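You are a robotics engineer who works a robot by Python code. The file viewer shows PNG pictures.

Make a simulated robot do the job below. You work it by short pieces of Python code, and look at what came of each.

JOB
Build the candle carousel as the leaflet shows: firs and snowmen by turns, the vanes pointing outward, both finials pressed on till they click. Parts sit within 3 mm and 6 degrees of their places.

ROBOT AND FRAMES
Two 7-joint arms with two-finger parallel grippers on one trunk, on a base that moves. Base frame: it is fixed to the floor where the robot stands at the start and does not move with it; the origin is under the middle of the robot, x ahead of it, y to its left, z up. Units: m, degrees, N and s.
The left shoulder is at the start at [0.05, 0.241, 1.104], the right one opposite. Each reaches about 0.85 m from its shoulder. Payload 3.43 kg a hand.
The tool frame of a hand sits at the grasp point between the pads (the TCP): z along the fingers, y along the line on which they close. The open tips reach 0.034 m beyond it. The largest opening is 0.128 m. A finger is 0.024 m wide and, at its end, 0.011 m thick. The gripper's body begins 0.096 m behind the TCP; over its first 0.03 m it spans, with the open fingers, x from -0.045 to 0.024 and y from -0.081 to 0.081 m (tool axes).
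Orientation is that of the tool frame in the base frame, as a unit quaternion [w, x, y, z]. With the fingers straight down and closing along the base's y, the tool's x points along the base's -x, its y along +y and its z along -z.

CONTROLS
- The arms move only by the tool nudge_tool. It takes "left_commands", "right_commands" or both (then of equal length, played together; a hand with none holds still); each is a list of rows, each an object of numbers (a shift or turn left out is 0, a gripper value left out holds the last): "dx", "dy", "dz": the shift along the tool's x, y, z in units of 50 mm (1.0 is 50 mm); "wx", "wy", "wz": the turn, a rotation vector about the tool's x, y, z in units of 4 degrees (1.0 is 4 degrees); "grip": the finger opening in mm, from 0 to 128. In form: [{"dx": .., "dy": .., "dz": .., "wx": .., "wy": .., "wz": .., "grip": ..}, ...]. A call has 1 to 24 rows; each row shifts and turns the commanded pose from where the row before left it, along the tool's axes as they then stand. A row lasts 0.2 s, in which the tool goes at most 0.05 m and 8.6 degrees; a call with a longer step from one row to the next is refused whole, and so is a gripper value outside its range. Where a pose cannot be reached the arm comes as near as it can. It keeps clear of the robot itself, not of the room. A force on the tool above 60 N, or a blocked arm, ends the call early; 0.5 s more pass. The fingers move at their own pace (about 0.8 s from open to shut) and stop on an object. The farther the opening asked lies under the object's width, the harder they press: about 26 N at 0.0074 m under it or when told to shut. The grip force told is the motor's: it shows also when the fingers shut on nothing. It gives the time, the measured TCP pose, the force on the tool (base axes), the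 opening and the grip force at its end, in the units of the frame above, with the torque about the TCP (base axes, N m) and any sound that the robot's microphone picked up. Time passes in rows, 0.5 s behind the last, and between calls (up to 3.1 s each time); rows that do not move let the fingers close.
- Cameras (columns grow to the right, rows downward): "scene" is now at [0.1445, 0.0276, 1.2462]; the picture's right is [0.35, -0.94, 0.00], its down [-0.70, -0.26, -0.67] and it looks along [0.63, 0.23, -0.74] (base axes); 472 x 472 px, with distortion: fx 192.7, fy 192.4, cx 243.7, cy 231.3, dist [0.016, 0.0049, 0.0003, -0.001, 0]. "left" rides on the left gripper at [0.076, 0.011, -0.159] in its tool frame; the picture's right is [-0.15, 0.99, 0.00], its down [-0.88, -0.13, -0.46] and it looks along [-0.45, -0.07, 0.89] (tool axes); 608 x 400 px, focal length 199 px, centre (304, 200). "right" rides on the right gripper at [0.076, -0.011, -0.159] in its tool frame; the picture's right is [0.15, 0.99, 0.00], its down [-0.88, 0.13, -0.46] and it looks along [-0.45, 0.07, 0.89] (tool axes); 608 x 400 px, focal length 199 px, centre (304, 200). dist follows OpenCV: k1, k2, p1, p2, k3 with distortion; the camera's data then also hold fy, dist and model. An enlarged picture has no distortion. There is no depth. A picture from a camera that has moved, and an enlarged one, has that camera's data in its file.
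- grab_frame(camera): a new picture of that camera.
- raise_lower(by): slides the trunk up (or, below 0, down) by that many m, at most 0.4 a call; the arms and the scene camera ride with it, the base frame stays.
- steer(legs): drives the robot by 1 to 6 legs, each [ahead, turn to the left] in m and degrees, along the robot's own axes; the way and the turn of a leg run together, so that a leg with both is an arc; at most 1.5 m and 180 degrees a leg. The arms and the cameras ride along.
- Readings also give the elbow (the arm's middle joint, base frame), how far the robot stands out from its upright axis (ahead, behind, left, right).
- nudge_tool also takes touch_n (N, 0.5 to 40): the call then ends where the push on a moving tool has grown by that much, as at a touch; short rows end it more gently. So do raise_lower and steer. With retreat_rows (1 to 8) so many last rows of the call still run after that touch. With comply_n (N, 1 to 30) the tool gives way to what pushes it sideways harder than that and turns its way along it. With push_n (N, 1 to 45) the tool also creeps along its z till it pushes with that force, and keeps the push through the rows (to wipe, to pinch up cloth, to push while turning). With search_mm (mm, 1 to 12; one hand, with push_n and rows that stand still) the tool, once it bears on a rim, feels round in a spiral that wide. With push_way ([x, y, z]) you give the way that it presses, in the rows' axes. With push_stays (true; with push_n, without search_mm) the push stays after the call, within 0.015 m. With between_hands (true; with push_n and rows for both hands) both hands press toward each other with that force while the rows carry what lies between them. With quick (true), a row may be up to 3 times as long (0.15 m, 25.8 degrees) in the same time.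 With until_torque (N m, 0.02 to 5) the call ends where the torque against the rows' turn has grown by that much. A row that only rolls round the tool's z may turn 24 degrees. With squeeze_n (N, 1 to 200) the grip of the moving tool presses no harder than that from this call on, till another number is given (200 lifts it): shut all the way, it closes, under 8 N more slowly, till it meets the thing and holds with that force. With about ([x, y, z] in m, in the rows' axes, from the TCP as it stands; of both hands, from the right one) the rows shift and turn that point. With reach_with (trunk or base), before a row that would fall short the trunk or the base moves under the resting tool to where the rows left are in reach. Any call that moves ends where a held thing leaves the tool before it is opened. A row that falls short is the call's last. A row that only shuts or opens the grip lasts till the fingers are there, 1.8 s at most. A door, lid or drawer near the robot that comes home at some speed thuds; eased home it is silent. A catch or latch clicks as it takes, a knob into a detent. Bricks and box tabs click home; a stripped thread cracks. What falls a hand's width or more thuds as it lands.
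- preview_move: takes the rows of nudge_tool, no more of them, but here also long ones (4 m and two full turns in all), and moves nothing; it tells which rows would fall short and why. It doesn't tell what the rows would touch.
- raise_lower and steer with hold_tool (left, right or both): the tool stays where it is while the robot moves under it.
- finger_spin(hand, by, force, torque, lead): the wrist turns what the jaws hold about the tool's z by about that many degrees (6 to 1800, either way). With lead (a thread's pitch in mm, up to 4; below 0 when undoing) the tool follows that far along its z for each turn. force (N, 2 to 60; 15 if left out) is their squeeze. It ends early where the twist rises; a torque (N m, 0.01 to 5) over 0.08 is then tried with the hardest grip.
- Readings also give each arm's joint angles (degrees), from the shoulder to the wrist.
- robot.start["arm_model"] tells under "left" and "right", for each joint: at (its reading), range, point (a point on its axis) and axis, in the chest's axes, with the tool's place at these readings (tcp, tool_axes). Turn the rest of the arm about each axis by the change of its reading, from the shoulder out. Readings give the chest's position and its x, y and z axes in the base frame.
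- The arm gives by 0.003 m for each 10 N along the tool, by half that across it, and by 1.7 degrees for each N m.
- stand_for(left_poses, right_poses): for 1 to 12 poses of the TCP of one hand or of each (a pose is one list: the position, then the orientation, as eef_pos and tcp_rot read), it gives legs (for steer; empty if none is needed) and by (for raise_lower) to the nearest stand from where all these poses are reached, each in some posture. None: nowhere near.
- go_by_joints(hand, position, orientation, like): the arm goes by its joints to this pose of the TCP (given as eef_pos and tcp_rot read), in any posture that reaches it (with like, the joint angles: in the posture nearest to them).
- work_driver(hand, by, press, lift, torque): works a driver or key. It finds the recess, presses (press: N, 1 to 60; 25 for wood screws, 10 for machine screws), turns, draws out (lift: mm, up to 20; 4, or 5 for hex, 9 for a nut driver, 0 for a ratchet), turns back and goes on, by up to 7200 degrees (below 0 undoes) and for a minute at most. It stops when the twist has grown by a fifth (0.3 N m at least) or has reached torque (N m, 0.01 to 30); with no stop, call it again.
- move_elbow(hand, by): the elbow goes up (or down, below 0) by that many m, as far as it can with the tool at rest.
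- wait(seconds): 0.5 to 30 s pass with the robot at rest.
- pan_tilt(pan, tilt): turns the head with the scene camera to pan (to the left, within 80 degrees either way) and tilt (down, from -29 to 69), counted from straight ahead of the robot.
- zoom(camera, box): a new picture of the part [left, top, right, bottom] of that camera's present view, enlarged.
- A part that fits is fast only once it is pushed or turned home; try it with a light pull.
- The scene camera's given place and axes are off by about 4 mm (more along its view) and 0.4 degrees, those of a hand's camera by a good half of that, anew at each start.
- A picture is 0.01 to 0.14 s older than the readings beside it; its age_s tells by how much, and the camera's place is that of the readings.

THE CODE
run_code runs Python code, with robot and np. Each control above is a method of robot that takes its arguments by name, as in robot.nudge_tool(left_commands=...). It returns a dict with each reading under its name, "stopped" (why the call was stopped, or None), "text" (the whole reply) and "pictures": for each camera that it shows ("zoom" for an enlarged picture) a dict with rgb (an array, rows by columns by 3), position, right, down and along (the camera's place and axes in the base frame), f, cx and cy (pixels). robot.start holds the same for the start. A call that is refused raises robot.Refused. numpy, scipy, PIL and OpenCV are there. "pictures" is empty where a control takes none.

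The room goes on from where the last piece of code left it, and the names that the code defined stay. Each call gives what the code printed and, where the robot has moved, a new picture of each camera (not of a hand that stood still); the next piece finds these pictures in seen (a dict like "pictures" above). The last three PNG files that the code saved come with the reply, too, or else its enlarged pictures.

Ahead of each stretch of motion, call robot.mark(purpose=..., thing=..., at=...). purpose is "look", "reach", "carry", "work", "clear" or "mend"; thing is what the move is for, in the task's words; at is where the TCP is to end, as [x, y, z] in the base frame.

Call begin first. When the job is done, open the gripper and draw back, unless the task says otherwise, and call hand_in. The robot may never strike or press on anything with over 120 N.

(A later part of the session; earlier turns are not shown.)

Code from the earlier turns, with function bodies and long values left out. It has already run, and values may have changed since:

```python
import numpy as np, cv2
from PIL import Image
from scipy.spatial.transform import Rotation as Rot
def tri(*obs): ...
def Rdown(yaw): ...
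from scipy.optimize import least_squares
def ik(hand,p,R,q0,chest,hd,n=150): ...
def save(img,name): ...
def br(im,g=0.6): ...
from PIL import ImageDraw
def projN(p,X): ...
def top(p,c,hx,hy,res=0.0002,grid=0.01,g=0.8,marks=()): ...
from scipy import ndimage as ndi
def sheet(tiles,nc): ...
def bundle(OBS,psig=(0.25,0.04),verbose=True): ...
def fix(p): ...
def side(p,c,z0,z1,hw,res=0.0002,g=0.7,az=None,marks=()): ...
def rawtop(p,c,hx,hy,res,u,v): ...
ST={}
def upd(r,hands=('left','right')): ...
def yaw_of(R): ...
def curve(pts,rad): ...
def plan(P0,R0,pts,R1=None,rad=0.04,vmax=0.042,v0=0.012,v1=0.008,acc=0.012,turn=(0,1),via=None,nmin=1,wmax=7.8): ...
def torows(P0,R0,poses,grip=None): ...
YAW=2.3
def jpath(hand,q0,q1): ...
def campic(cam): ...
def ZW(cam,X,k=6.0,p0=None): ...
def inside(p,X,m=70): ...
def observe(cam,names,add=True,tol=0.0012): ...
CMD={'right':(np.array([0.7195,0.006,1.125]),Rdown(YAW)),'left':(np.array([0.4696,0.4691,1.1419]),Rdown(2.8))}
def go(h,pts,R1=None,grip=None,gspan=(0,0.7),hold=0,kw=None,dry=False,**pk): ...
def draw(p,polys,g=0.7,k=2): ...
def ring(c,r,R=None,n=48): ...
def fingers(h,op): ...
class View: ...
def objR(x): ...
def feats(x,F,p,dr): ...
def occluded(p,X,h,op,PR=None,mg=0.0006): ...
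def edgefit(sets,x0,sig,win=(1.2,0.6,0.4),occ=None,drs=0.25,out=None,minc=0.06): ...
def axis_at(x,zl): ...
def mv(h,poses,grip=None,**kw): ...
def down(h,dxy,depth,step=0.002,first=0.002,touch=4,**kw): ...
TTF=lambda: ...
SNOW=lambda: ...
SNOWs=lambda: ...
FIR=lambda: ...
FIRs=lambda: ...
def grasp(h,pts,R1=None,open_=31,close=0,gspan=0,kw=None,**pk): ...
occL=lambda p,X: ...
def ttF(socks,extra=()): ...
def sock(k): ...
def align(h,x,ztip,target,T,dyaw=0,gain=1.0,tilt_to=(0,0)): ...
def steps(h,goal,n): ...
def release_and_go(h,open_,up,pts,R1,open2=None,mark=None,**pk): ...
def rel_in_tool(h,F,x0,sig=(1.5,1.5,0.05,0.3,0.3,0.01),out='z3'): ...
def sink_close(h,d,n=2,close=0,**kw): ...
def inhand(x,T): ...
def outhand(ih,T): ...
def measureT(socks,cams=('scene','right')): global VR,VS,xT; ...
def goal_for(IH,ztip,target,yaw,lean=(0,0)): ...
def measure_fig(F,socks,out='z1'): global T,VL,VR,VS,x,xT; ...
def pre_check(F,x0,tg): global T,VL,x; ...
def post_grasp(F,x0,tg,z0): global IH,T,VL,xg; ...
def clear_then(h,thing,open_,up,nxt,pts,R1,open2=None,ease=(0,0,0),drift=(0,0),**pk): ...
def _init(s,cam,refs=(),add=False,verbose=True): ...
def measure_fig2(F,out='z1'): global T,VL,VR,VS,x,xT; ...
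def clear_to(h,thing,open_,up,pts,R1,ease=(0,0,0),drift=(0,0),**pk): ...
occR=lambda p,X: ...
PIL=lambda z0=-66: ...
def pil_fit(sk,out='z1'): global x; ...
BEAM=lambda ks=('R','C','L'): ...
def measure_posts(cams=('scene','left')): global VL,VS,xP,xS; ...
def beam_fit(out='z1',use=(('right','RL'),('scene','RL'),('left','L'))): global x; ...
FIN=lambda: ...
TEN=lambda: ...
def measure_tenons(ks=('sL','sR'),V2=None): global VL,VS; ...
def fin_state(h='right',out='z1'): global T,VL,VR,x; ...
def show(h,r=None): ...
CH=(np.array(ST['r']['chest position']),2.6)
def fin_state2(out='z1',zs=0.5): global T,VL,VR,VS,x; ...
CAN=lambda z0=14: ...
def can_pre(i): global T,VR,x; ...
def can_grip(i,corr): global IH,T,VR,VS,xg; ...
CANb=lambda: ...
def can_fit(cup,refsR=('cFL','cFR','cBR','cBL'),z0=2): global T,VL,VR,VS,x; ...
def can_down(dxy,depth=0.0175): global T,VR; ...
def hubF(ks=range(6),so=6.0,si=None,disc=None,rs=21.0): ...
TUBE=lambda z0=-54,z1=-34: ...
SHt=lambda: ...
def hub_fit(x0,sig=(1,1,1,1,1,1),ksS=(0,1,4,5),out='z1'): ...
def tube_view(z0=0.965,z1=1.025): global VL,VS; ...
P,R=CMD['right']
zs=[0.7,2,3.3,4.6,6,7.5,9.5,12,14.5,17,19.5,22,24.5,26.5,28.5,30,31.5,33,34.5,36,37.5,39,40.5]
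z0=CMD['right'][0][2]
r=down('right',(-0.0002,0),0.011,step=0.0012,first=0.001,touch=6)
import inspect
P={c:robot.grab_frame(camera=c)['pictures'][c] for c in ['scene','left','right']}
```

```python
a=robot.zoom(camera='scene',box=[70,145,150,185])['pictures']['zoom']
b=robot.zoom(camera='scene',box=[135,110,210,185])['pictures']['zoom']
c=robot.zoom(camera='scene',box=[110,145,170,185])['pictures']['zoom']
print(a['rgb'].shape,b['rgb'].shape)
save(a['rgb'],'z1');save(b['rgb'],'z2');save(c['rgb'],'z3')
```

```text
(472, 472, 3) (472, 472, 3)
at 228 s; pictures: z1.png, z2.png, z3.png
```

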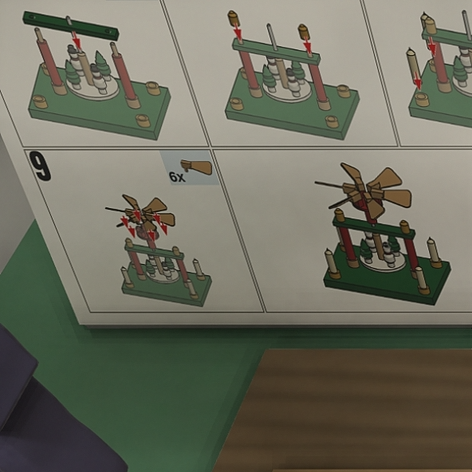

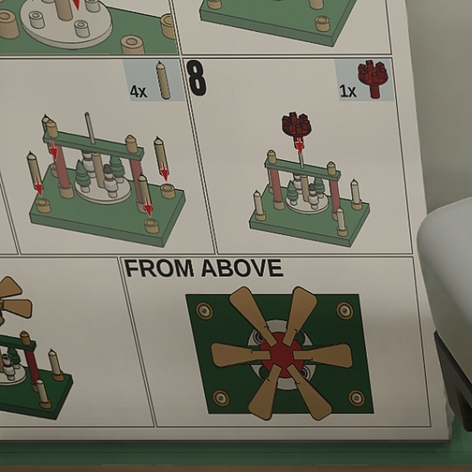

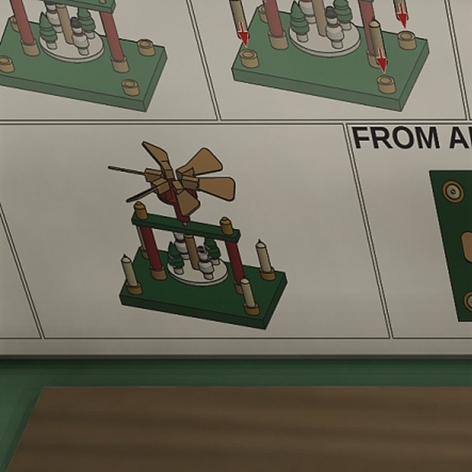

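```python
refs=['cFL','cFR','cBL','cBR']
VS=View('scene',refs);VR=View('right',refs);VL=View('left',refs)
T=VR.tool();print(T[0]*1000,yaw_of(T[1]))
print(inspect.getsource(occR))
xh=hub_fit(np.array([542,218.5,1010.5,0,0,2.3]))
IHh=inhand(xh,T);print(IHh[0])
p=VS.at([0.541,0.218,0.87],m=200)
save(top(p,[0.5414,0.2185,0.9],0.06,0.06,0.0002,0.01),'z2')
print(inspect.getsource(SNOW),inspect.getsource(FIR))
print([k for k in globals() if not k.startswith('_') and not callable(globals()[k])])
```

```text
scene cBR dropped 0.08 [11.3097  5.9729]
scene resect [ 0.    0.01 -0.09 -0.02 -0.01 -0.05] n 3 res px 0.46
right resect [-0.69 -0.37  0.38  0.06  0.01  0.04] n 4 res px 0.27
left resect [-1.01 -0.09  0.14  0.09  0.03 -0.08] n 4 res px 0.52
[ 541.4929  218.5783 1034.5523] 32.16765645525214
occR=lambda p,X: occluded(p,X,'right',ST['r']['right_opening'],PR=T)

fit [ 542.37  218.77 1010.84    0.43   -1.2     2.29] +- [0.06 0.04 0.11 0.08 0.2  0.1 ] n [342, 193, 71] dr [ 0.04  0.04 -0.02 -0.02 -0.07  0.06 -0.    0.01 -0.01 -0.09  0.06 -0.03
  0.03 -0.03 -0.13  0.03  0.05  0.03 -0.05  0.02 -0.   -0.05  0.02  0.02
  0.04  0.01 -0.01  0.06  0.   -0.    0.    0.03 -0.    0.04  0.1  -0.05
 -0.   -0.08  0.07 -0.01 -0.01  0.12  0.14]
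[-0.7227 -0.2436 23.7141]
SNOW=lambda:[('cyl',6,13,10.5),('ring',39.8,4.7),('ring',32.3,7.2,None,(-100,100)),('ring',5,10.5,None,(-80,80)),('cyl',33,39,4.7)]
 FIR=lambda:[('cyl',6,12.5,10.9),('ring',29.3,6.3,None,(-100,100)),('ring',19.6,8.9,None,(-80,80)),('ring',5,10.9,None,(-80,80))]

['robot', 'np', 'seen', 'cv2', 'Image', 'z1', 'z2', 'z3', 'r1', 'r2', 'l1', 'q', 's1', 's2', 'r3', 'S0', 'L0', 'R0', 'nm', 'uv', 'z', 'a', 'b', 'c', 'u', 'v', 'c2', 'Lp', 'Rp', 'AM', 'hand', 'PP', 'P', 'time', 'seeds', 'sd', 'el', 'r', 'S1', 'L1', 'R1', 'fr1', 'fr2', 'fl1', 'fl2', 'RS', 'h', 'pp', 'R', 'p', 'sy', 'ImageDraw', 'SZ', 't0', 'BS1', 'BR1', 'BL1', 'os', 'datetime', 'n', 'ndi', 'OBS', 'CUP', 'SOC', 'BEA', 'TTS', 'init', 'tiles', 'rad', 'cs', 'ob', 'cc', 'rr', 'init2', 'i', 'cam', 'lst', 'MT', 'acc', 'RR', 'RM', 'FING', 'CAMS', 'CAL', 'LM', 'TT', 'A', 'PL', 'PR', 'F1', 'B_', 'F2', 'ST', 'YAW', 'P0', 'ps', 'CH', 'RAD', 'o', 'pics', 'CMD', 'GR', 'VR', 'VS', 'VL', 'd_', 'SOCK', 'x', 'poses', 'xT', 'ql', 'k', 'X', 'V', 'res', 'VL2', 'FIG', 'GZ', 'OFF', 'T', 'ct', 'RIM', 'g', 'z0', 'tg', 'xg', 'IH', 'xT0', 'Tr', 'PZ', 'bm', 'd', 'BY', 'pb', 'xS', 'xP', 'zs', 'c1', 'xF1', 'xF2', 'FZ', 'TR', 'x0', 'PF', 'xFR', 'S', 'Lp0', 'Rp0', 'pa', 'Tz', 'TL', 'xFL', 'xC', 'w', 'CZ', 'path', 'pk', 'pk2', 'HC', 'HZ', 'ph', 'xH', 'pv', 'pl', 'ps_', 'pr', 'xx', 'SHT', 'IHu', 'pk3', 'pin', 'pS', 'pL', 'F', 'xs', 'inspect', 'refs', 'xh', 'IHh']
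at 228 s; pictures: z1.png, z2.png
```

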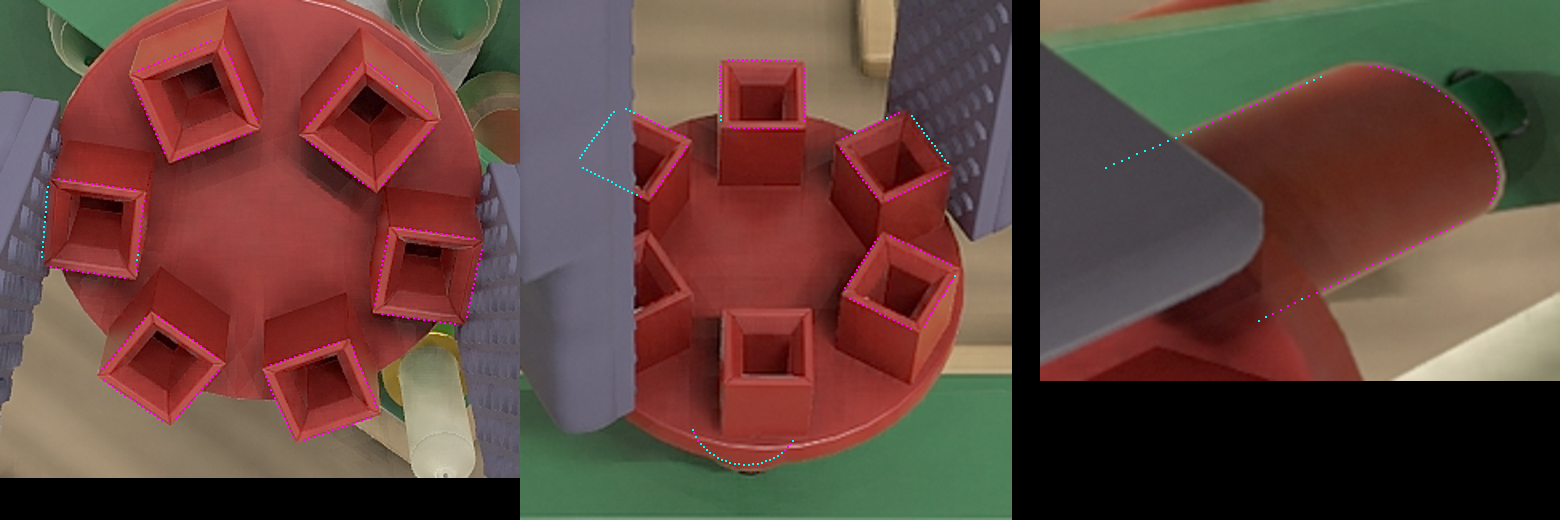

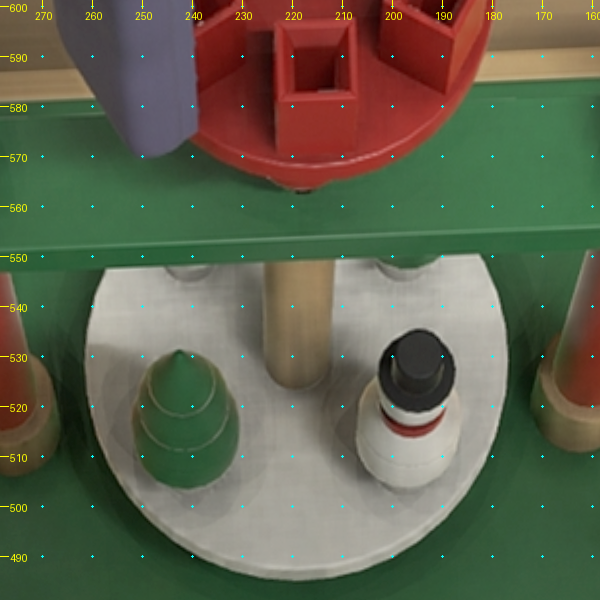

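```python
print(CH)
m=robot.start['arm_model']['left'];print(m)
q0=ST['r']['left_joint angles']
for az in [32.3,92.3,152.3,212.3,-27.7,-87.7]:
    e=np.array([np.cos(np.radians(az)),np.sin(np.radians(az)),0])
    Pp=np.array([0.542,0.2187,1.0445])+0.033*e
    P0,R0=CMD['left'];Pv=np.array([0.492,0.43,0.885])
    poses=[(Pv,Rdown(YAW))]+[(Pv+(Pp-Pv)*t+[0,0,0.05*np.sin(np.pi*t)],Rdown(YAW+(az-YAW)*t)) for t in np.linspace(0,1,7)[1:]]
    t=robot.preview_move(left_commands=torows(P0,R0,poses))['text'];print(az,t[:600])
```

```text
(array([0.1901, 0.2226, 1.1902]), 2.6)
{'at': [-21.38, 124.32, 54.26, 128.19, -48.21, 89.86, -119.39], 'range': [[-66.0, 170.0], [-23.0, 147.0], [-147.0, 147.0], [2.0, 144.0], [-164.0, 164.0], [-115.0, 115.0], [-172.0, 172.0]], 'point': [[0.05, 0.1768, 0.0], [0.05, 0.2412, 0.0], [0.0691, 0.318, 0.0488], [0.1295, 0.488, 0.171], [0.1897, 0.4118, 0.1842], [0.2902, 0.2343, 0.1839], [0.2903, 0.2342, 0.1289]], 'axis': [[0.0, -1.0, 0.0], [0.9312, 0.0, -0.3646], [-0.2055, -0.8259, -0.5249], [0.5799, 0.3293, -0.7452], [-0.4925, 0.8703, 0.0013], [0.8703, 0.4925, 0.0005], [-0.001, 0.0007, 1.0]], 'slides': [False, False, False, False, False, False, False], 'tcp': [0.2905, 0.2341, -0.0521], 'tool_axes': [[-1.0, -0.0021, -0.001], [-0.0021, 1.0, -0.0008], [0.001, -0.0007, -1.0]]}
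32.3 left hand would fall short: row 6, 7 (row 6: the arm would meet the other arm; short by 0.025 m and 4.0 degrees; the last pose is in reach with the trunk moved by -0.3 m; with reach_with the robot looks for a place from which the rows are in reach)
92.3 left hand would fall short: row 6, 7 (row 6: the arm would meet the other arm; short by 0.014 m and 7.0 degrees; the last pose is in reach with the trunk moved by -0.3 m; with reach_with the robot looks for a place from which the rows are in reach)
152.3 left hand would fall short: row 5, 6, 7 (row 5: the arm would meet the other arm; short by 0.011 m and 8.0 degrees; the last pose is in reach with the trunk moved by -0.3 m; with reach_with the robot looks for a place from which the rows are in reach)
212.3 left hand would fall short: row 5, 6, 7 (row 5: the arm would meet the other arm; short by 0.036 m and 29.0 degrees; the last pose is in reach with the trunk moved by -0.3 m; with reach_with the robot looks for a place from which the rows are in reach)
-27.7 left hand would fall short: row 5, 6, 7 (row 5: the arm would meet the other arm; short by 0.014 m and 2.0 degrees; the last pose is in reach with the trunk moved by -0.3 m; with reach_with the robot looks for a place from which the rows are in reach)
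-87.7 left hand would fall short: row 5, 6, 7 (row 5: the arm would meet the other arm; short by 0.024 m and 7.0 degrees; the last pose is in reach with the trunk moved by -0.3 m; with reach_with the robot looks for a place from which the rows are in reach)
at 228 s; pictures: scene
```

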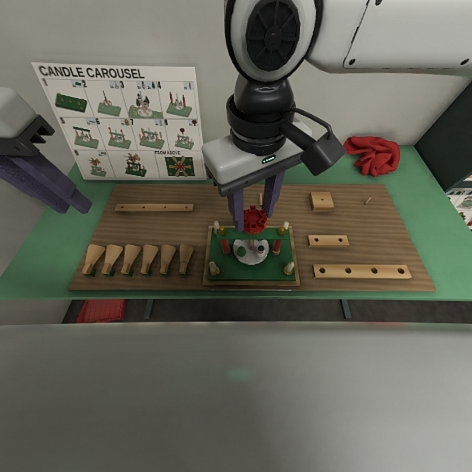

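```python
CH=(np.array(ST['r']['chest position']),2.6)
for az in [32.3,92.3,152.3,212.3,-27.7,-87.7]:
    e=np.array([np.cos(np.radians(az)),np.sin(np.radians(az)),0])
    Pp=np.array([0.542,0.2187,1.0445])+0.033*e
    Pv=np.array([0.492,0.43,0.885]);q=np.array(q0,float)
    q,er,el=ik('left',Pv,Rdown(YAW),q,*CH);qa=q.copy()
    for t in np.linspace(0,1,13)[1:]:
        q,er,el=ik('left',Pv+(Pp-Pv)*t,Rdown(YAW+(az-YAW)*t),q,*CH)
    print(az,qa.round(),q.round(),round(er,1),el.round(2))
for y in [0.385,0.48,0.617]:
    print(y,ik('left',[0.496-(y-0.385)*0.04,y,0.882],Rdown(YAW),q0,*CH))
```

```text
32.3 [  82.   55.  -99.  134. -104.   82. -100.] [ 99.  13. -84. 101. -80.  96. -62.] 0.0 [0.53 0.53 1.24]
92.3 [  82.   55.  -99.  134. -104.   82. -100.] [ 99.  17. -83. 109. -79.  96.   3.] 0.0 [0.52 0.55 1.25]
152.3 [  82.   55.  -99.  134. -104.   82. -100.] [ 99.  14. -83. 112. -78.  95.  69.] 0.0 [0.53 0.53 1.25]
212.3 [  82.   55.  -99.  134. -104.   82. -100.] [ 99.   7. -82. 106. -79.  96. 130.] 0.2 [0.53 0.5  1.25]
-27.7 [  82.   55.  -99.  134. -104.   82. -100.] [  98.    7.  -84.   96.  -81.   96. -121.] 0.0 [0.53 0.5  1.24]
-87.7 [  82.   55.  -99.  134. -104.   82. -100.] [  93.    5.  -78.  100.  -85.  102. -170.] 15.8 [0.54 0.47 1.17]
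0.385 (array([  82.3329,   44.5559,  -99.4657,  131.1224, -103.992 ,   82.5409,
        -92.3589]), np.float64(0.020264831060520086), array([0.4525, 0.6792, 1.1617]))
0.48 (array([  81.4582,   65.464 ,  -98.8796,  134.2357, -104.3162,   80.6796,
       -110.0754]), np.float64(0.001680607971284687), array([0.3619, 0.7456, 1.1715]))
0.617 (array([  82.1433,   88.7244,  -98.7838,  126.979 , -100.3474,   76.879 ,
       -140.8337]), np.float64(0.1282014693045716), array([0.2418, 0.7759, 1.1896]))
at 228 s; pictures: none, as the robot has not moved
```

```python
P0,R0=CMD['right']
hc=P0+R0.apply(IHh[0])/1000
ps=[]
for yw,dz in [(26,0.0009),(18,0.0009),(10,0.0009),(4,0.0007),(YAW,0.0002)]:
    R=Rdown(yw);ps.append((hc-R.apply(IHh[0])/1000+[0,0,dz],R))
robot.mark(purpose='work',thing='hub',at=[float(v) for v in ps[-1][0]])
r=mv('right',ps)
VS=View('scene',refs);VR=View('right',refs);VL=View('left',refs);T=VR.tool()
xh=hub_fit(np.array([542,218.5,1010.5,0,0,-27.7]),ksS=(0,1,5))
p=VS.at([0.541,0.218,0.87],m=200)
save(top(p,[0.5414,0.2185,0.9],0.06,0.06,0.0002,0.01),'z2')
```

```text
right P [ 541.15  219.55 1033.93] yaw 2.08 lean [-0.07  0.1 ] read [0.5415, 0.2175, 1.0334] F [0.4, -0.1, 0.9]  T [0.03, 0.02, 0.03] open 0.0537 gf 15.0 q [101.  19. -87. 111. 102. -92.  93.] stop None t 229.1 []
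   cmd [ 542.74  218.91 1034.53]
   scene cBL dropped 0.14 [11.4603  7.6798]
   scene cBR dropped 0.15 [11.2781  6.7266]
scene resect [-0.05  0.   -0.07 -0.01 -0.   -0.  ] n 2 res px 0.03
right resect [-0.18 -0.93  0.65  0.02 -0.04 -0.08] n 4 res px 0.25
   left cBR dropped 0.13 [10.9431  7.3177]
left resect [-0.81 -0.08  0.01  0.12  0.02 -0.06] n 3 res px 0.4
fit [ 541.64  218.28 1010.81    0.62   -1.45  -27.79] +- [0.07 0.04 0.14 0.09 0.22 0.11] n [353, 163, 63] dr [ 0.1  -0.04  0.01  0.02  0.01  0.05  0.02  0.02 -0.03 -0.08  0.08 -0.04
  0.15 -0.1  -0.05  0.02 -0.02  0.   -0.1  -0.01  0.02 -0.06  0.07 -0.
  0.01 -0.1  -0.01 -0.01 -0.02  0.04 -0.11  0.09 -0.04 -0.07  0.1  -0.04
  0.    0.15  0.19]
at 229 s; pictures: scene, right, z1.png, z2.png
```

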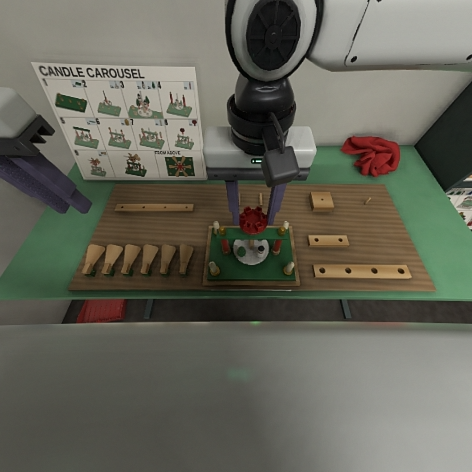

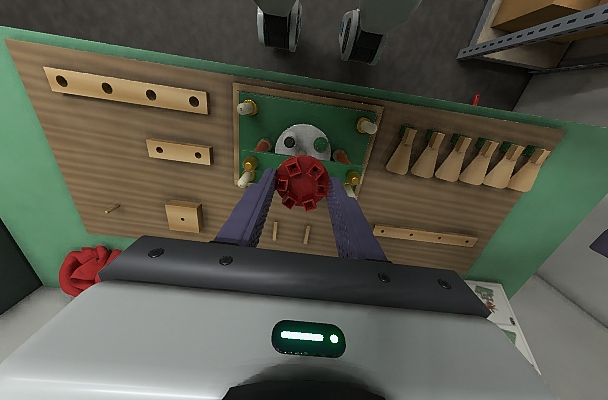

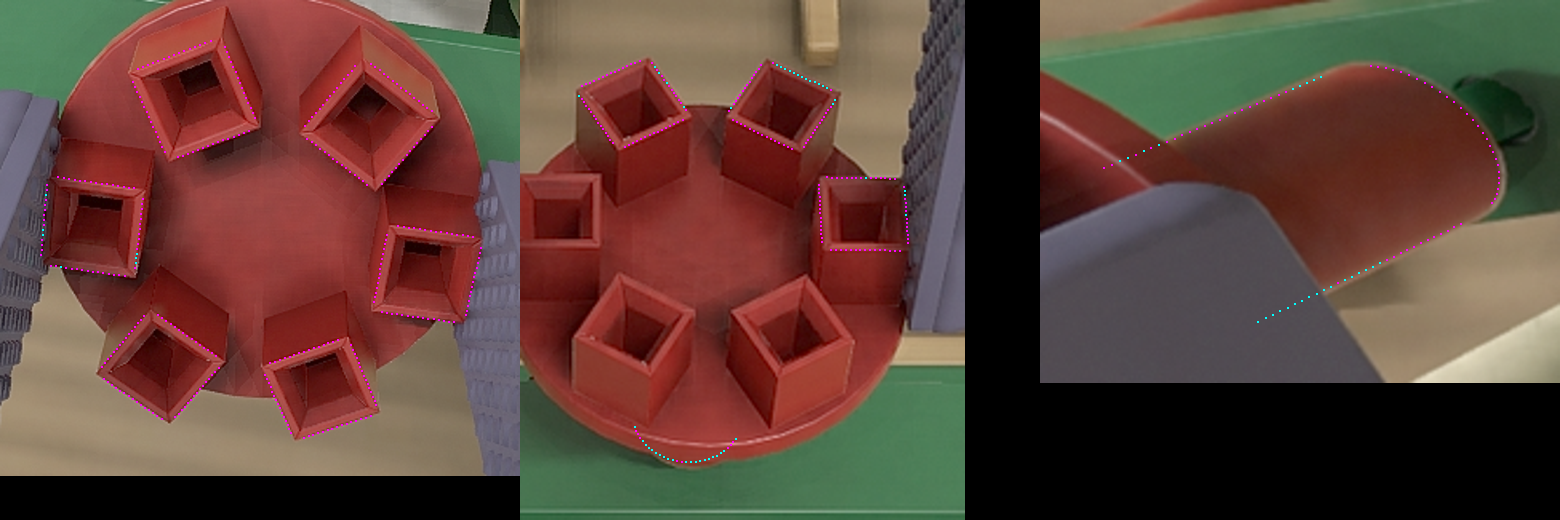

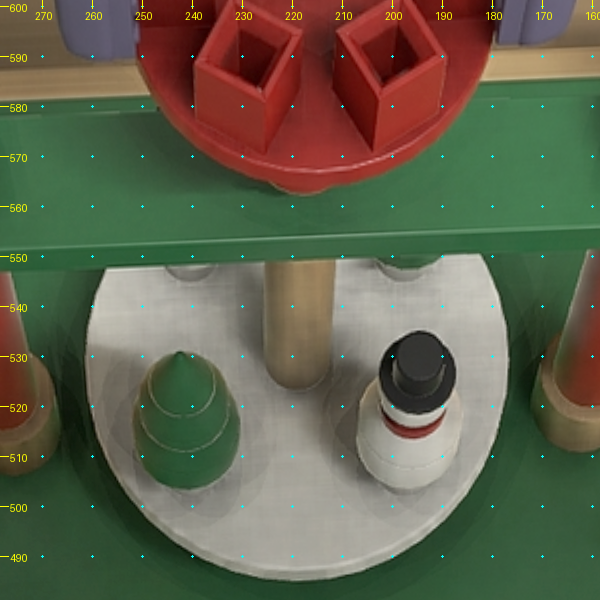

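```python
VY=[0.385,0.432,0.478,0.525,0.571,0.617]
VP=[]
for y in VY:
    c=np.array([0.497-(y-0.385)*0.04,y,0.85])
    VP.append([V.put(ZW(V.cam,c,k=6.0,p0=V.p0)) for V in (VS,VL,VR)])
save(sheet([br(p['rgb'],0.7) for p in VP[0]],2),'z1')
save(sheet([br(p['rgb'],0.7) for p in VP[2]],2),'z2')
save(sheet([br(p['rgb'],0.7) for p in VP[5]],2),'z3')
print([p['position'].round(3) for p in VP[0]])
```

```text
[array([0.334, 0.225, 1.317]), array([0.451, 0.541, 1.231]), array([0.464, 0.206, 1.192])]
at 229 s; pictures: z1.png, z2.png, z3.png
```

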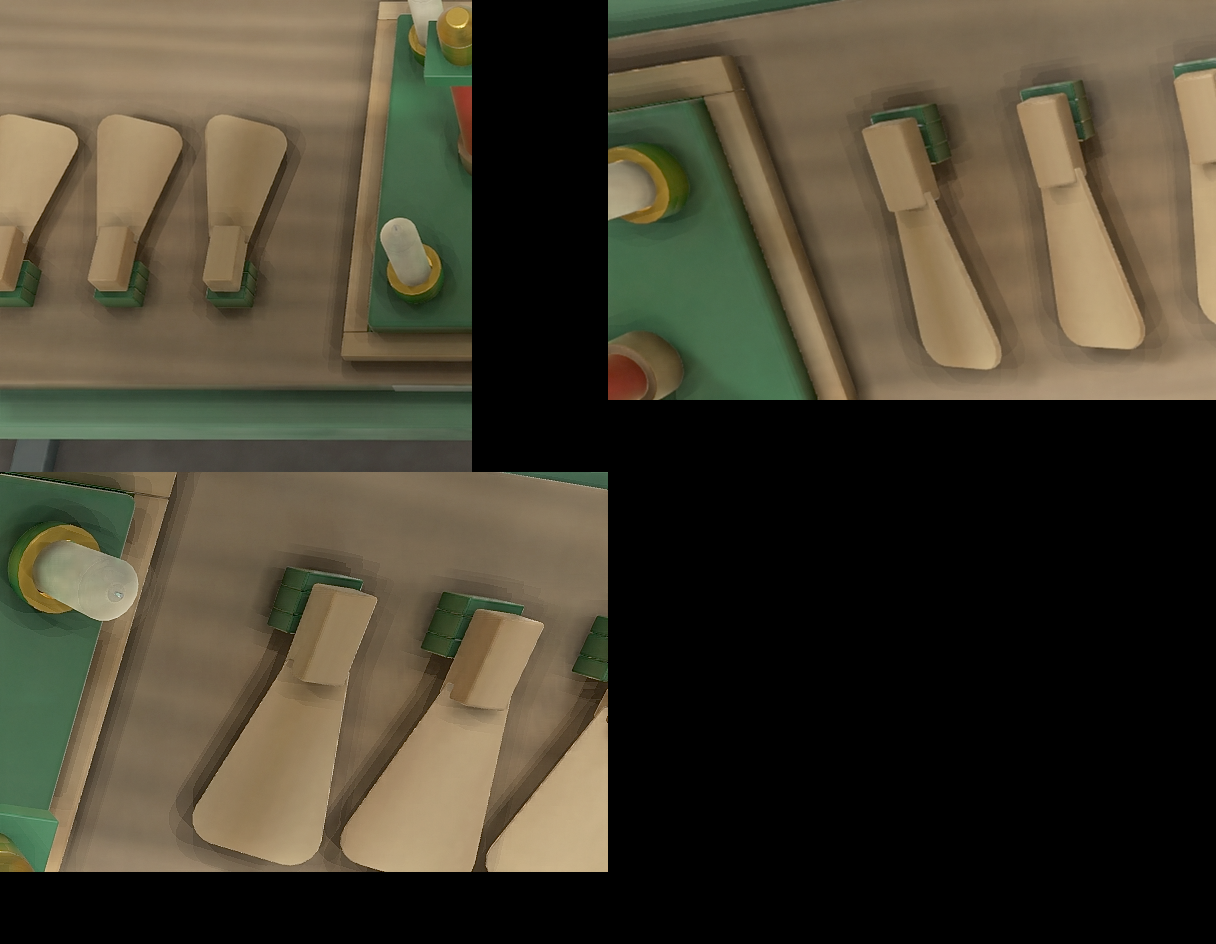

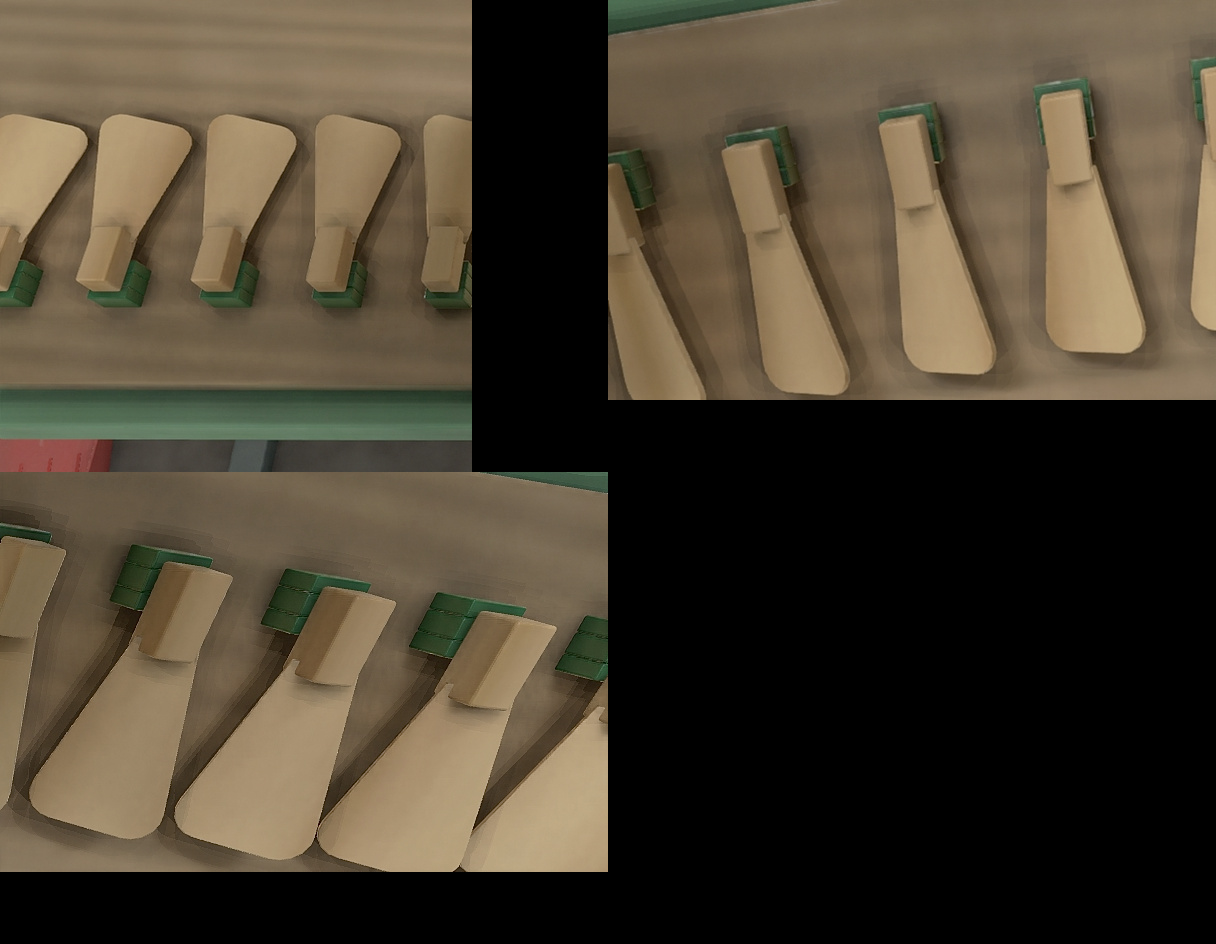

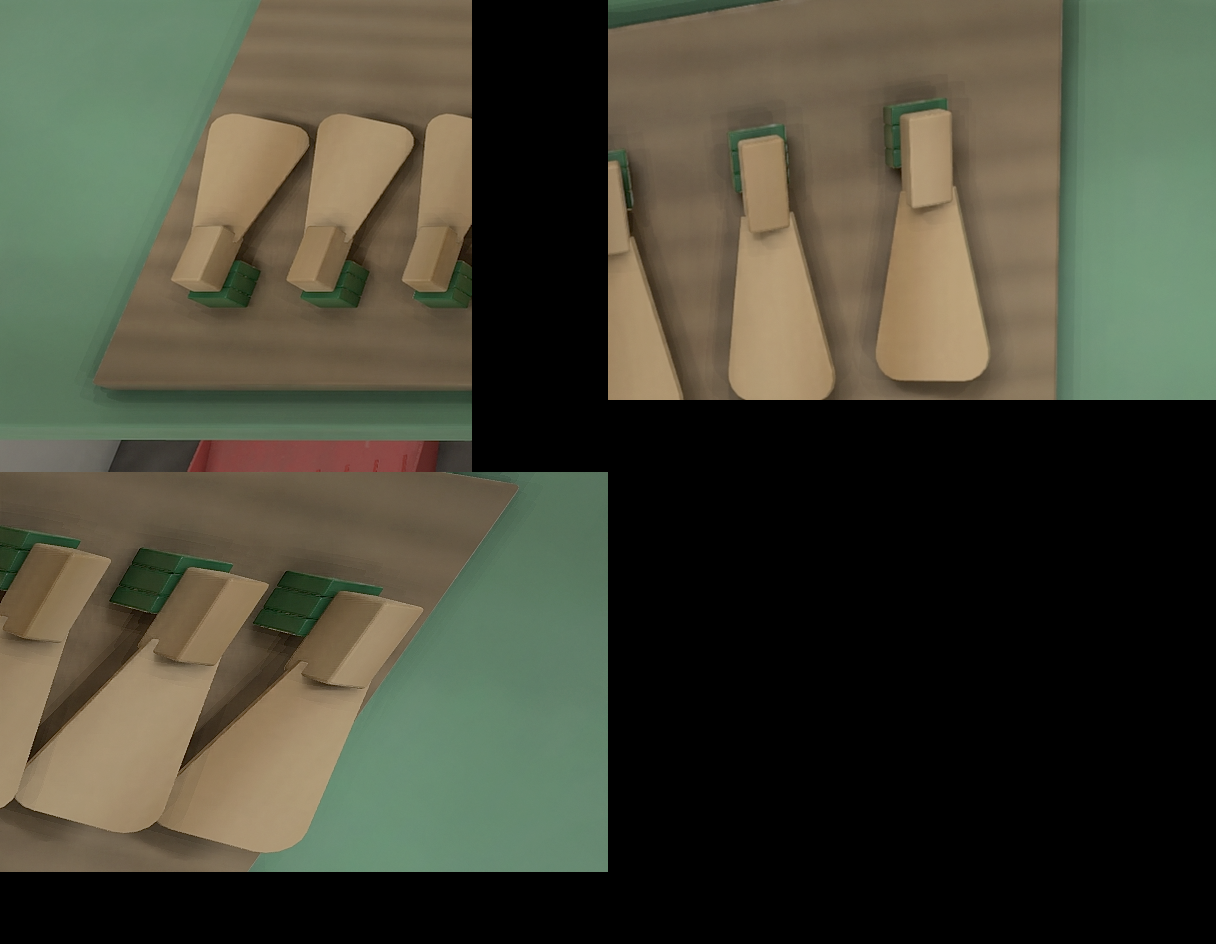

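```python
def crop(p,l,t,w,h,k=4,g=0.7,step=10):
    a=p['rgb'][t:t+h,l:l+w].astype(float);a=(a-a.min())/(a.max()-a.min())*255
    im=Image.fromarray(a.astype(np.uint8)).resize((w*k,h*k),Image.BICUBIC);d=ImageDraw.Draw(im)
    for u in range(-(-l//step)*step,l+w,step):
        d.line([((u-l+.5)*k,0),((u-l+.5)*k,5)],fill='yellow')
        if u%20==0:d.text(((u-l)*k-6,6),str(u),fill='yellow')
        for v in range(-(-t//step)*step,t+h,step): d.point([((u-l+.5)*k,(v-t+.5)*k)],fill='cyan')
    for v in range(-(-t//step)*step,t+h,step):
        d.line([(0,(v-t+.5)*k),(5,(v-t+.5)*k)],fill='yellow')
        if v%20==0:d.text((7,(v-t)*k-4),str(v),fill='yellow')
    return np.array(im)
a,b,c=VP[5]
save(sheet([crop(a,160,200,110,120,5),crop(b,265,90,100,130,5)],2),'z1')
save(crop(c,240,85,200,160,5),'z2')
```

```text
at 229 s; pictures: z1.png, z2.png
```

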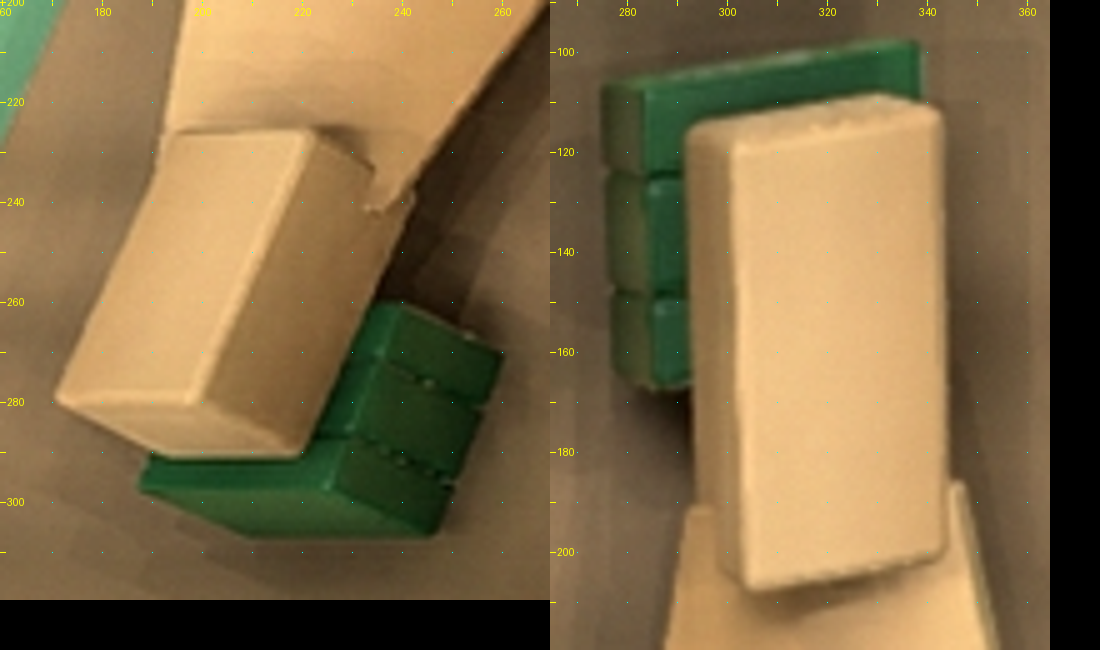

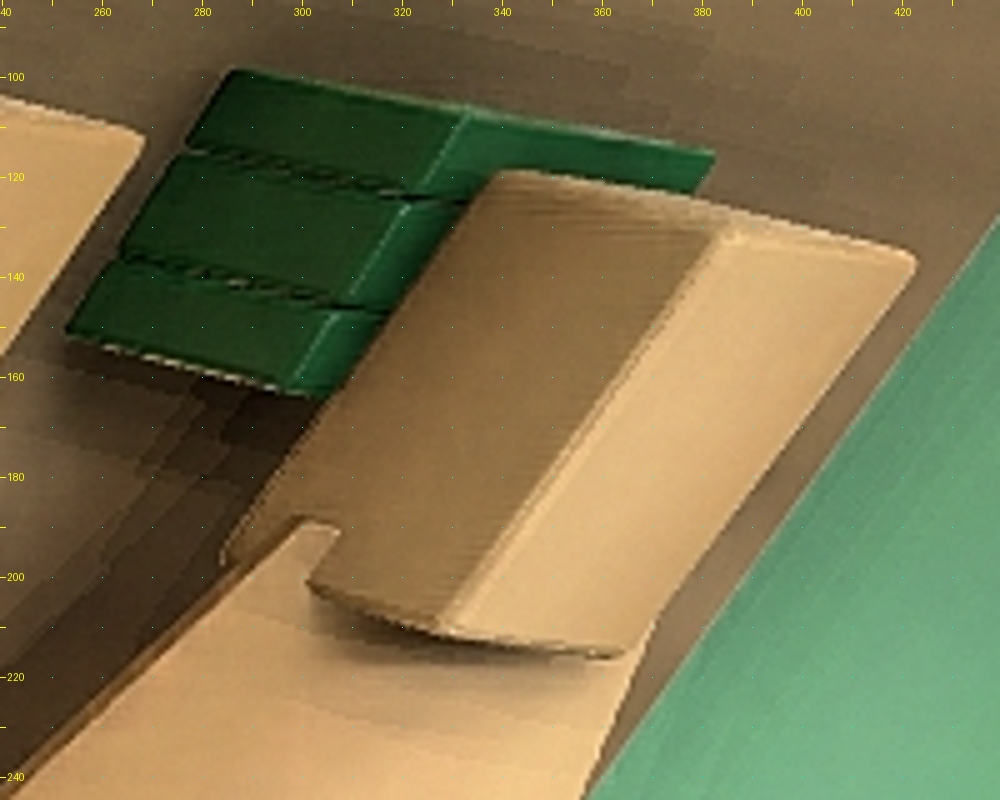

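```python
a,b,c=VP[5]
Ry=Rot.from_euler('z',YAW,degrees=True)
pts={'top_in_R':[(a,198.5,280),(b,301.5,119.5),(c,385,131)],
'top_in_L':[(a,170,280),(b,343,113),(c,423,136)],
'top_out_R':[(a,222,225),(b,303.5,208),(c,329,211)],
'top_out_L':[(a,194,225.5),(b,343.5,200.5),(c,364,216)],
'bot_in_R':[(a,219.5,291),(b,291.5,114.5),(c,339,118)],
'bot_out_R':[(a,242.5,237.5),(c,283,197)],
'hold_in_R':[(a,226,297.5),(b,283,107),(c,333,106.5)],
'hold_in_L':[(a,187,297.5),(b,338.5,98),(c,382.5,115)],
'hold_out_R':[(a,239,260),(b,285.5,167),(c,297,163)],
'hold_foot':[(a,246.5,307),(b,274.5,106.5),(c,286,98)],
'root_R':[(a,236.5,241.5),(b,292.5,191),(c,300,188.5)],
}
Q={}
for n,o_ in pts.items():
    X,e=tri(*o_);Q[n]=X*1000
hc5=(Q['hold_in_L']+Q['hold_out_R'])/2
for n in Q: print(n,Q[n].round(1),Ry.inv().apply(Q[n]-hc5).round(1),tri(*pts[n])[1])
print(hc5)
# blade outline
for n,o_ in {'tipL':[(a,226,113.5),(b,365,380)],'tipR':[(a,297,123),(b,285,379),(c,180,362)]}.items():
    X,e=tri(*o_);print(n,Ry.inv().apply(X*1000-hc5).round(1),e)
```

```text
top_in_R [465.5 614.5 859.4] [-4.8 -5.4 13.7] [0.3, 0.3, 0.1]
top_in_L [465.  626.  859.5] [-4.9  6.1 13.7] [0.3, 0.4, 0.3]
top_out_R [488.7 615.  859.7] [18.4 -5.9 13.9] [0.2, 0.2, 0.2]
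top_out_L [488.1 626.5 859.4] [18.2  5.7 13.6] [0.4, 0.1, 0.3]
bot_in_R [464.7 614.1 847.2] [-5.7 -5.9  1.4] [0.3, 0.1, 0.2]
bot_out_R [488.4 616.2 845.3] [18.1 -4.7 -0.5] [0.2, 0.2]
hold_in_R [462.4 611.8 845.5] [-8.1 -8.  -0.2] [0.2, 0.1, 0.3]
hold_in_L [461.8 627.8 845.5] [-8.   8.  -0.3] [0.2, 0.1, 0.3]
hold_out_R [478.5 612.5 846.1] [ 8.  -8.   0.3] [0.3, 0.1, 0.2]
hold_foot [462.4 611.8 832.4] [ -8.   -8.  -13.4] [0.2, 0.1, 0.2]
root_R [484.9 613.7 850.2] [14.5 -7.1  4.5] [0.3, 0.1, 0.3]
[470.1186 620.1485 845.7751]
tipL [69.  10.3 16.8] [0.7, 0.7]
tipR [ 69.  -12.6   6.6] [1.1, 0.8, 1.1]
at 229 s; pictures: none, as the robot has not moved
```

```python
from scipy.spatial import ConvexHull
def blade_pts(g):
    x0,w0,x1,w1,rc,ph,zc,th=g
    s=np.arctan2(w1-w0,x1-x0);o=[(x0,w0)]
    cx=x1-rc;cy=w0+(cx-x0)*np.tan(s)-rc/np.cos(s)
    for a in np.linspace(np.pi/2+s,0,10): o.append((cx+rc*np.cos(a),cy+rc*np.sin(a)))
    o=np.array(o);o=np.vstack([o,o[::-1]*[1,-1]])
    Rp=Rot.from_euler('x',ph,degrees=True)
    return np.vstack([Rp.apply(np.c_[o,np.full(len(o),z)])+[0,0,zc] for z in(th/2,-th/2)])
def box_pts(lo,hi,r=0.7):
    D=np.array([[np.cos(a)*np.cos(b),np.sin(a)*np.cos(b),np.sin(b)] for a in np.radians([0,30,60,90]) for b in np.radians([0,30,60,90])])
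    o=[]
    for sx in(0,1):
        for sy in(0,1):
            for sz in(0,1):
                sg=np.array([sx,sy,sz])*2-1;c=np.where(sg>0,np.array(hi)-r,np.array(lo)+r);o.append(c+r*D*sg)
    return np.vstack(o)
def W(x,L): return x[:3]/1000+objR(x).apply(L/1000)
def hullpoly(p,X):
    uv=projN(p,X);h=ConvexHull(uv);return uv,h.vertices
GB=np.array([14.5,7.3,70,18,7,25,7,2.2]);BK=np.array([-6,18,6,14.0])
def overlay(p,polys,k=2,g=0.7,box=None):
    l,t,r_,b=box or (0,0,p['rgb'].shape[1],p['rgb'].shape[0])
    im=Image.fromarray(br(p['rgb'][t:b,l:r_],g)).resize(((r_-l)*k,(b-t)*k),Image.BICUBIC);d=ImageDraw.Draw(im)
    for X in polys:
        uv,v=hullpoly(p,X);q=(uv[list(v)+[v[0]]]-(l,t)+0.5)*k-0.5;d.line([tuple(a) for a in q],fill='magenta')
    return np.array(im)
x5=np.array([470.6,620.2,845.8,0,0,2.3])
pol=[W(x5,blade_pts(GB)),W(x5,box_pts((-6,-6,0),(18,6,14)))]
a,b,c=VP[5]
save(sheet([overlay(a,pol,2,box=(140,90,340,330)),overlay(b,pol,2,box=(240,80,420,400)),overlay(c,pol,2,box=(130,80,440,400))],3),'z1')
```

```text
at 229 s; pictures: z1.png
```

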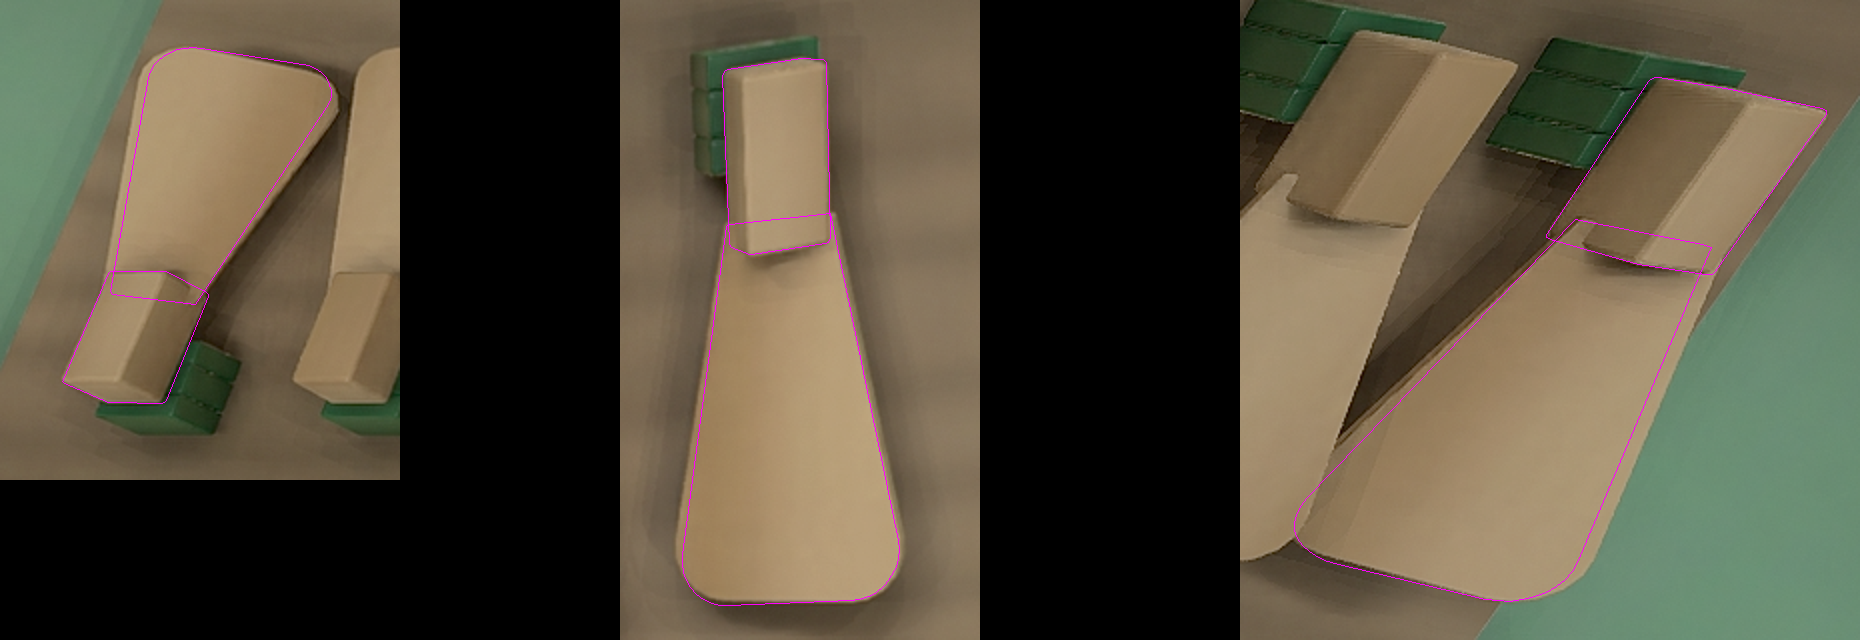

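```python
def inpoly(q,poly,mg=0):
    a=poly;b=np.roll(poly,-1,0);t=b-a;n=np.stack([t[:,1],-t[:,0]],-1);n/=np.linalg.norm(n,axis=1)[:,None]+1e-12
    if ((poly.mean(0)-a)*n).sum(1).mean()>0: n=-n
    return (((q[:,None,:]-a[None])*n[None]).sum(-1)).max(1)<mg
def vparts(g,peg=None):
    o=[box_pts((-6,-g[9],0),(g[8]-6,g[9],g[10]),0.8),blade_pts(g[:8])]
    if peg is not None: o.append(peg)
    return o
def vsamples(p,x,g,w,occ=None,others=(),peg=None,minc=0.05):
    if '_g' not in p: p['_g']=np.sqrt(p['rgb'].astype(np.float32)+4)
    parts=vparts(g,peg);HP=[hullpoly(p,W(x,L)) for L in parts];out=[]
    sc=p['f']/((x[:3]/1000-p['position'])@p['along'])/1000;H,Wd=p['rgb'].shape[:2]
    for j,(L,(uv,v)) in enumerate(zip(parts,HP)):
        i0=v;i1=np.roll(v,-1);ln=np.linalg.norm(uv[i1]-uv[i0],axis=1);cs=np.r_[0,np.cumsum(ln)];s=np.arange(0,cs[-1],max(3,0.7*sc));k=np.searchsorted(cs,s,'right')-1;t=(s-cs[k])/ln[k]
        a,b=i0[k],i1[k];Lp=L[a]*(1-t[:,None])+L[b]*t[:,None];X=W(x,Lp);q=projN(p,X);tg=(uv[b]-uv[a])/ln[k][:,None];n=np.stack([-tg[:,1],tg[:,0]],-1)
        ok=(q[:,0]>8)&(q[:,0]<Wd-8)&(q[:,1]>8)&(q[:,1]<H-8)
        if j==0: ok&=(~inpoly(q,HP[1][0][HP[1][1]],0.5*sc))|(Lp[:,2]>g[10]-1.2)&(Lp[:,0]>g[8]-7.2)
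        if j>=1: ok&=~inpoly(q,HP[0][0][HP[0][1]],0.5*sc)
        if j==2: ok&=~inpoly(q,HP[1][0][HP[1][1]],0.5*sc)
        for Y in others:
            u2,v2=hullpoly(p,Y);ok&=~inpoly(q,u2[v2],0.7*sc)
        if occ is not None: ok&=~occ(p,X)
        hw=max(w*sc,1.6);s_=np.arange(-hw-3,hw+3.01,0.25);im=0
        for e in(-1,0,1):
            G=(q[:,None,:]+e*tg[:,None,:]+n[:,None,:]*s_[None,:,None]).astype(np.float32);im=im+cv2.remap(p['_g'],G[...,0],G[...,1],cv2.INTER_LINEAR)/3
        gr=np.linalg.norm(ndi.gaussian_filter1d(im,3,axis=1,order=1),axis=2)[:,12:-12]*4;s_=s_[12:-12];kk=gr.argmax(1);gm=gr.max(1)
        ok&=(kk>0)&(kk<len(s_)-1)&(gm>minc)
        out.append((a[ok],b[ok],t[ok],(q+n*s_[kk][:,None])[ok],n[ok],np.clip(gm/0.6,0.15,1)[ok]))
    return out
def vres(p,x,parts,S):
    o=[]
    for L,(a,b,t,q,n,wt) in zip(parts,S):
        o.append(((projN(p,W(x,L[a]*(1-t[:,None])+L[b]*t[:,None]))-q)*n).sum(1)*wt/0.5)
    return np.concatenate(o)
rob=lambda o:np.sign(o)*np.sqrt(np.log1p(o*o))*0.45
GV=np.array([14.6,7.8,70,19,7,25,7,2.2,24,6,14.0])
XV=[np.r_[x5[:3]+Ry.apply([0,-46.4*(5-i),0]),0,0,2.3] for i in range(6)]
for w in(2.0,1.2,0.7,0.5):
    SS=[[vsamples(p,XV[i],GV,w,others=[W(XV[j],blade_pts(GV[:8])) for j in(i-1,i+1) if 0<=j<6]) for p in VP[i]] for i in range(6)]
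    X0=np.concatenate(XV);G0=GV.copy()
    def f(y):
        g=y[36:];parts=vparts(g);o=[vres(p,y[6*i:6*i+6],parts,S) for i in range(6) for p,S in zip(VP[i],SS[i])]
        return np.r_[rob(np.concatenate(o)),(y[:36]-X0)/2,(g-G0)/1.5]
    s=least_squares(f,np.r_[X0,G0],max_nfev=15);XV=list(s.x[:36].reshape(6,6));GV=s.x[36:]
print(GV.round(2));print(np.array(XV).round(2))
pol=[W(XV[5],L) for L in vparts(GV)]
save(sheet([overlay(a,pol,2,box=(140,90,340,330)),overlay(b,pol,2,box=(240,80,420,400)),overlay(c,pol,2,box=(130,80,440,400))],3),'z1')
B=blade_pts(GV[:8]);print(B[[0,1,21,20,22,23,43,42]].round(2))
```

```text
[14.15  7.99 69.89 19.99  8.24 31.63  7.71  2.08 23.88  6.06 13.52]
[[479.98 387.37 845.46   2.31   6.78   0.71]
 [478.1  433.45 843.9    0.98   7.     1.66]
 [476.03 479.55 846.24   2.02   0.04   2.34]
 [474.12 526.49 846.27   2.01  -0.16   2.32]
 [472.21 573.3  846.35   2.06  -0.21   2.36]
 [470.32 620.15 846.43   2.22  -0.19   2.38]]
[[ 14.15   6.25  12.78]
 [ 59.91  14.65  17.95]
 [ 14.15  -7.35   4.41]
 [ 59.91 -15.74  -0.76]
 [ 14.15   7.35  11.01]
 [ 59.91  15.74  16.18]
 [ 14.15  -6.25   2.63]
 [ 59.91 -14.65  -2.54]]
at 229 s; pictures: z1.png
```

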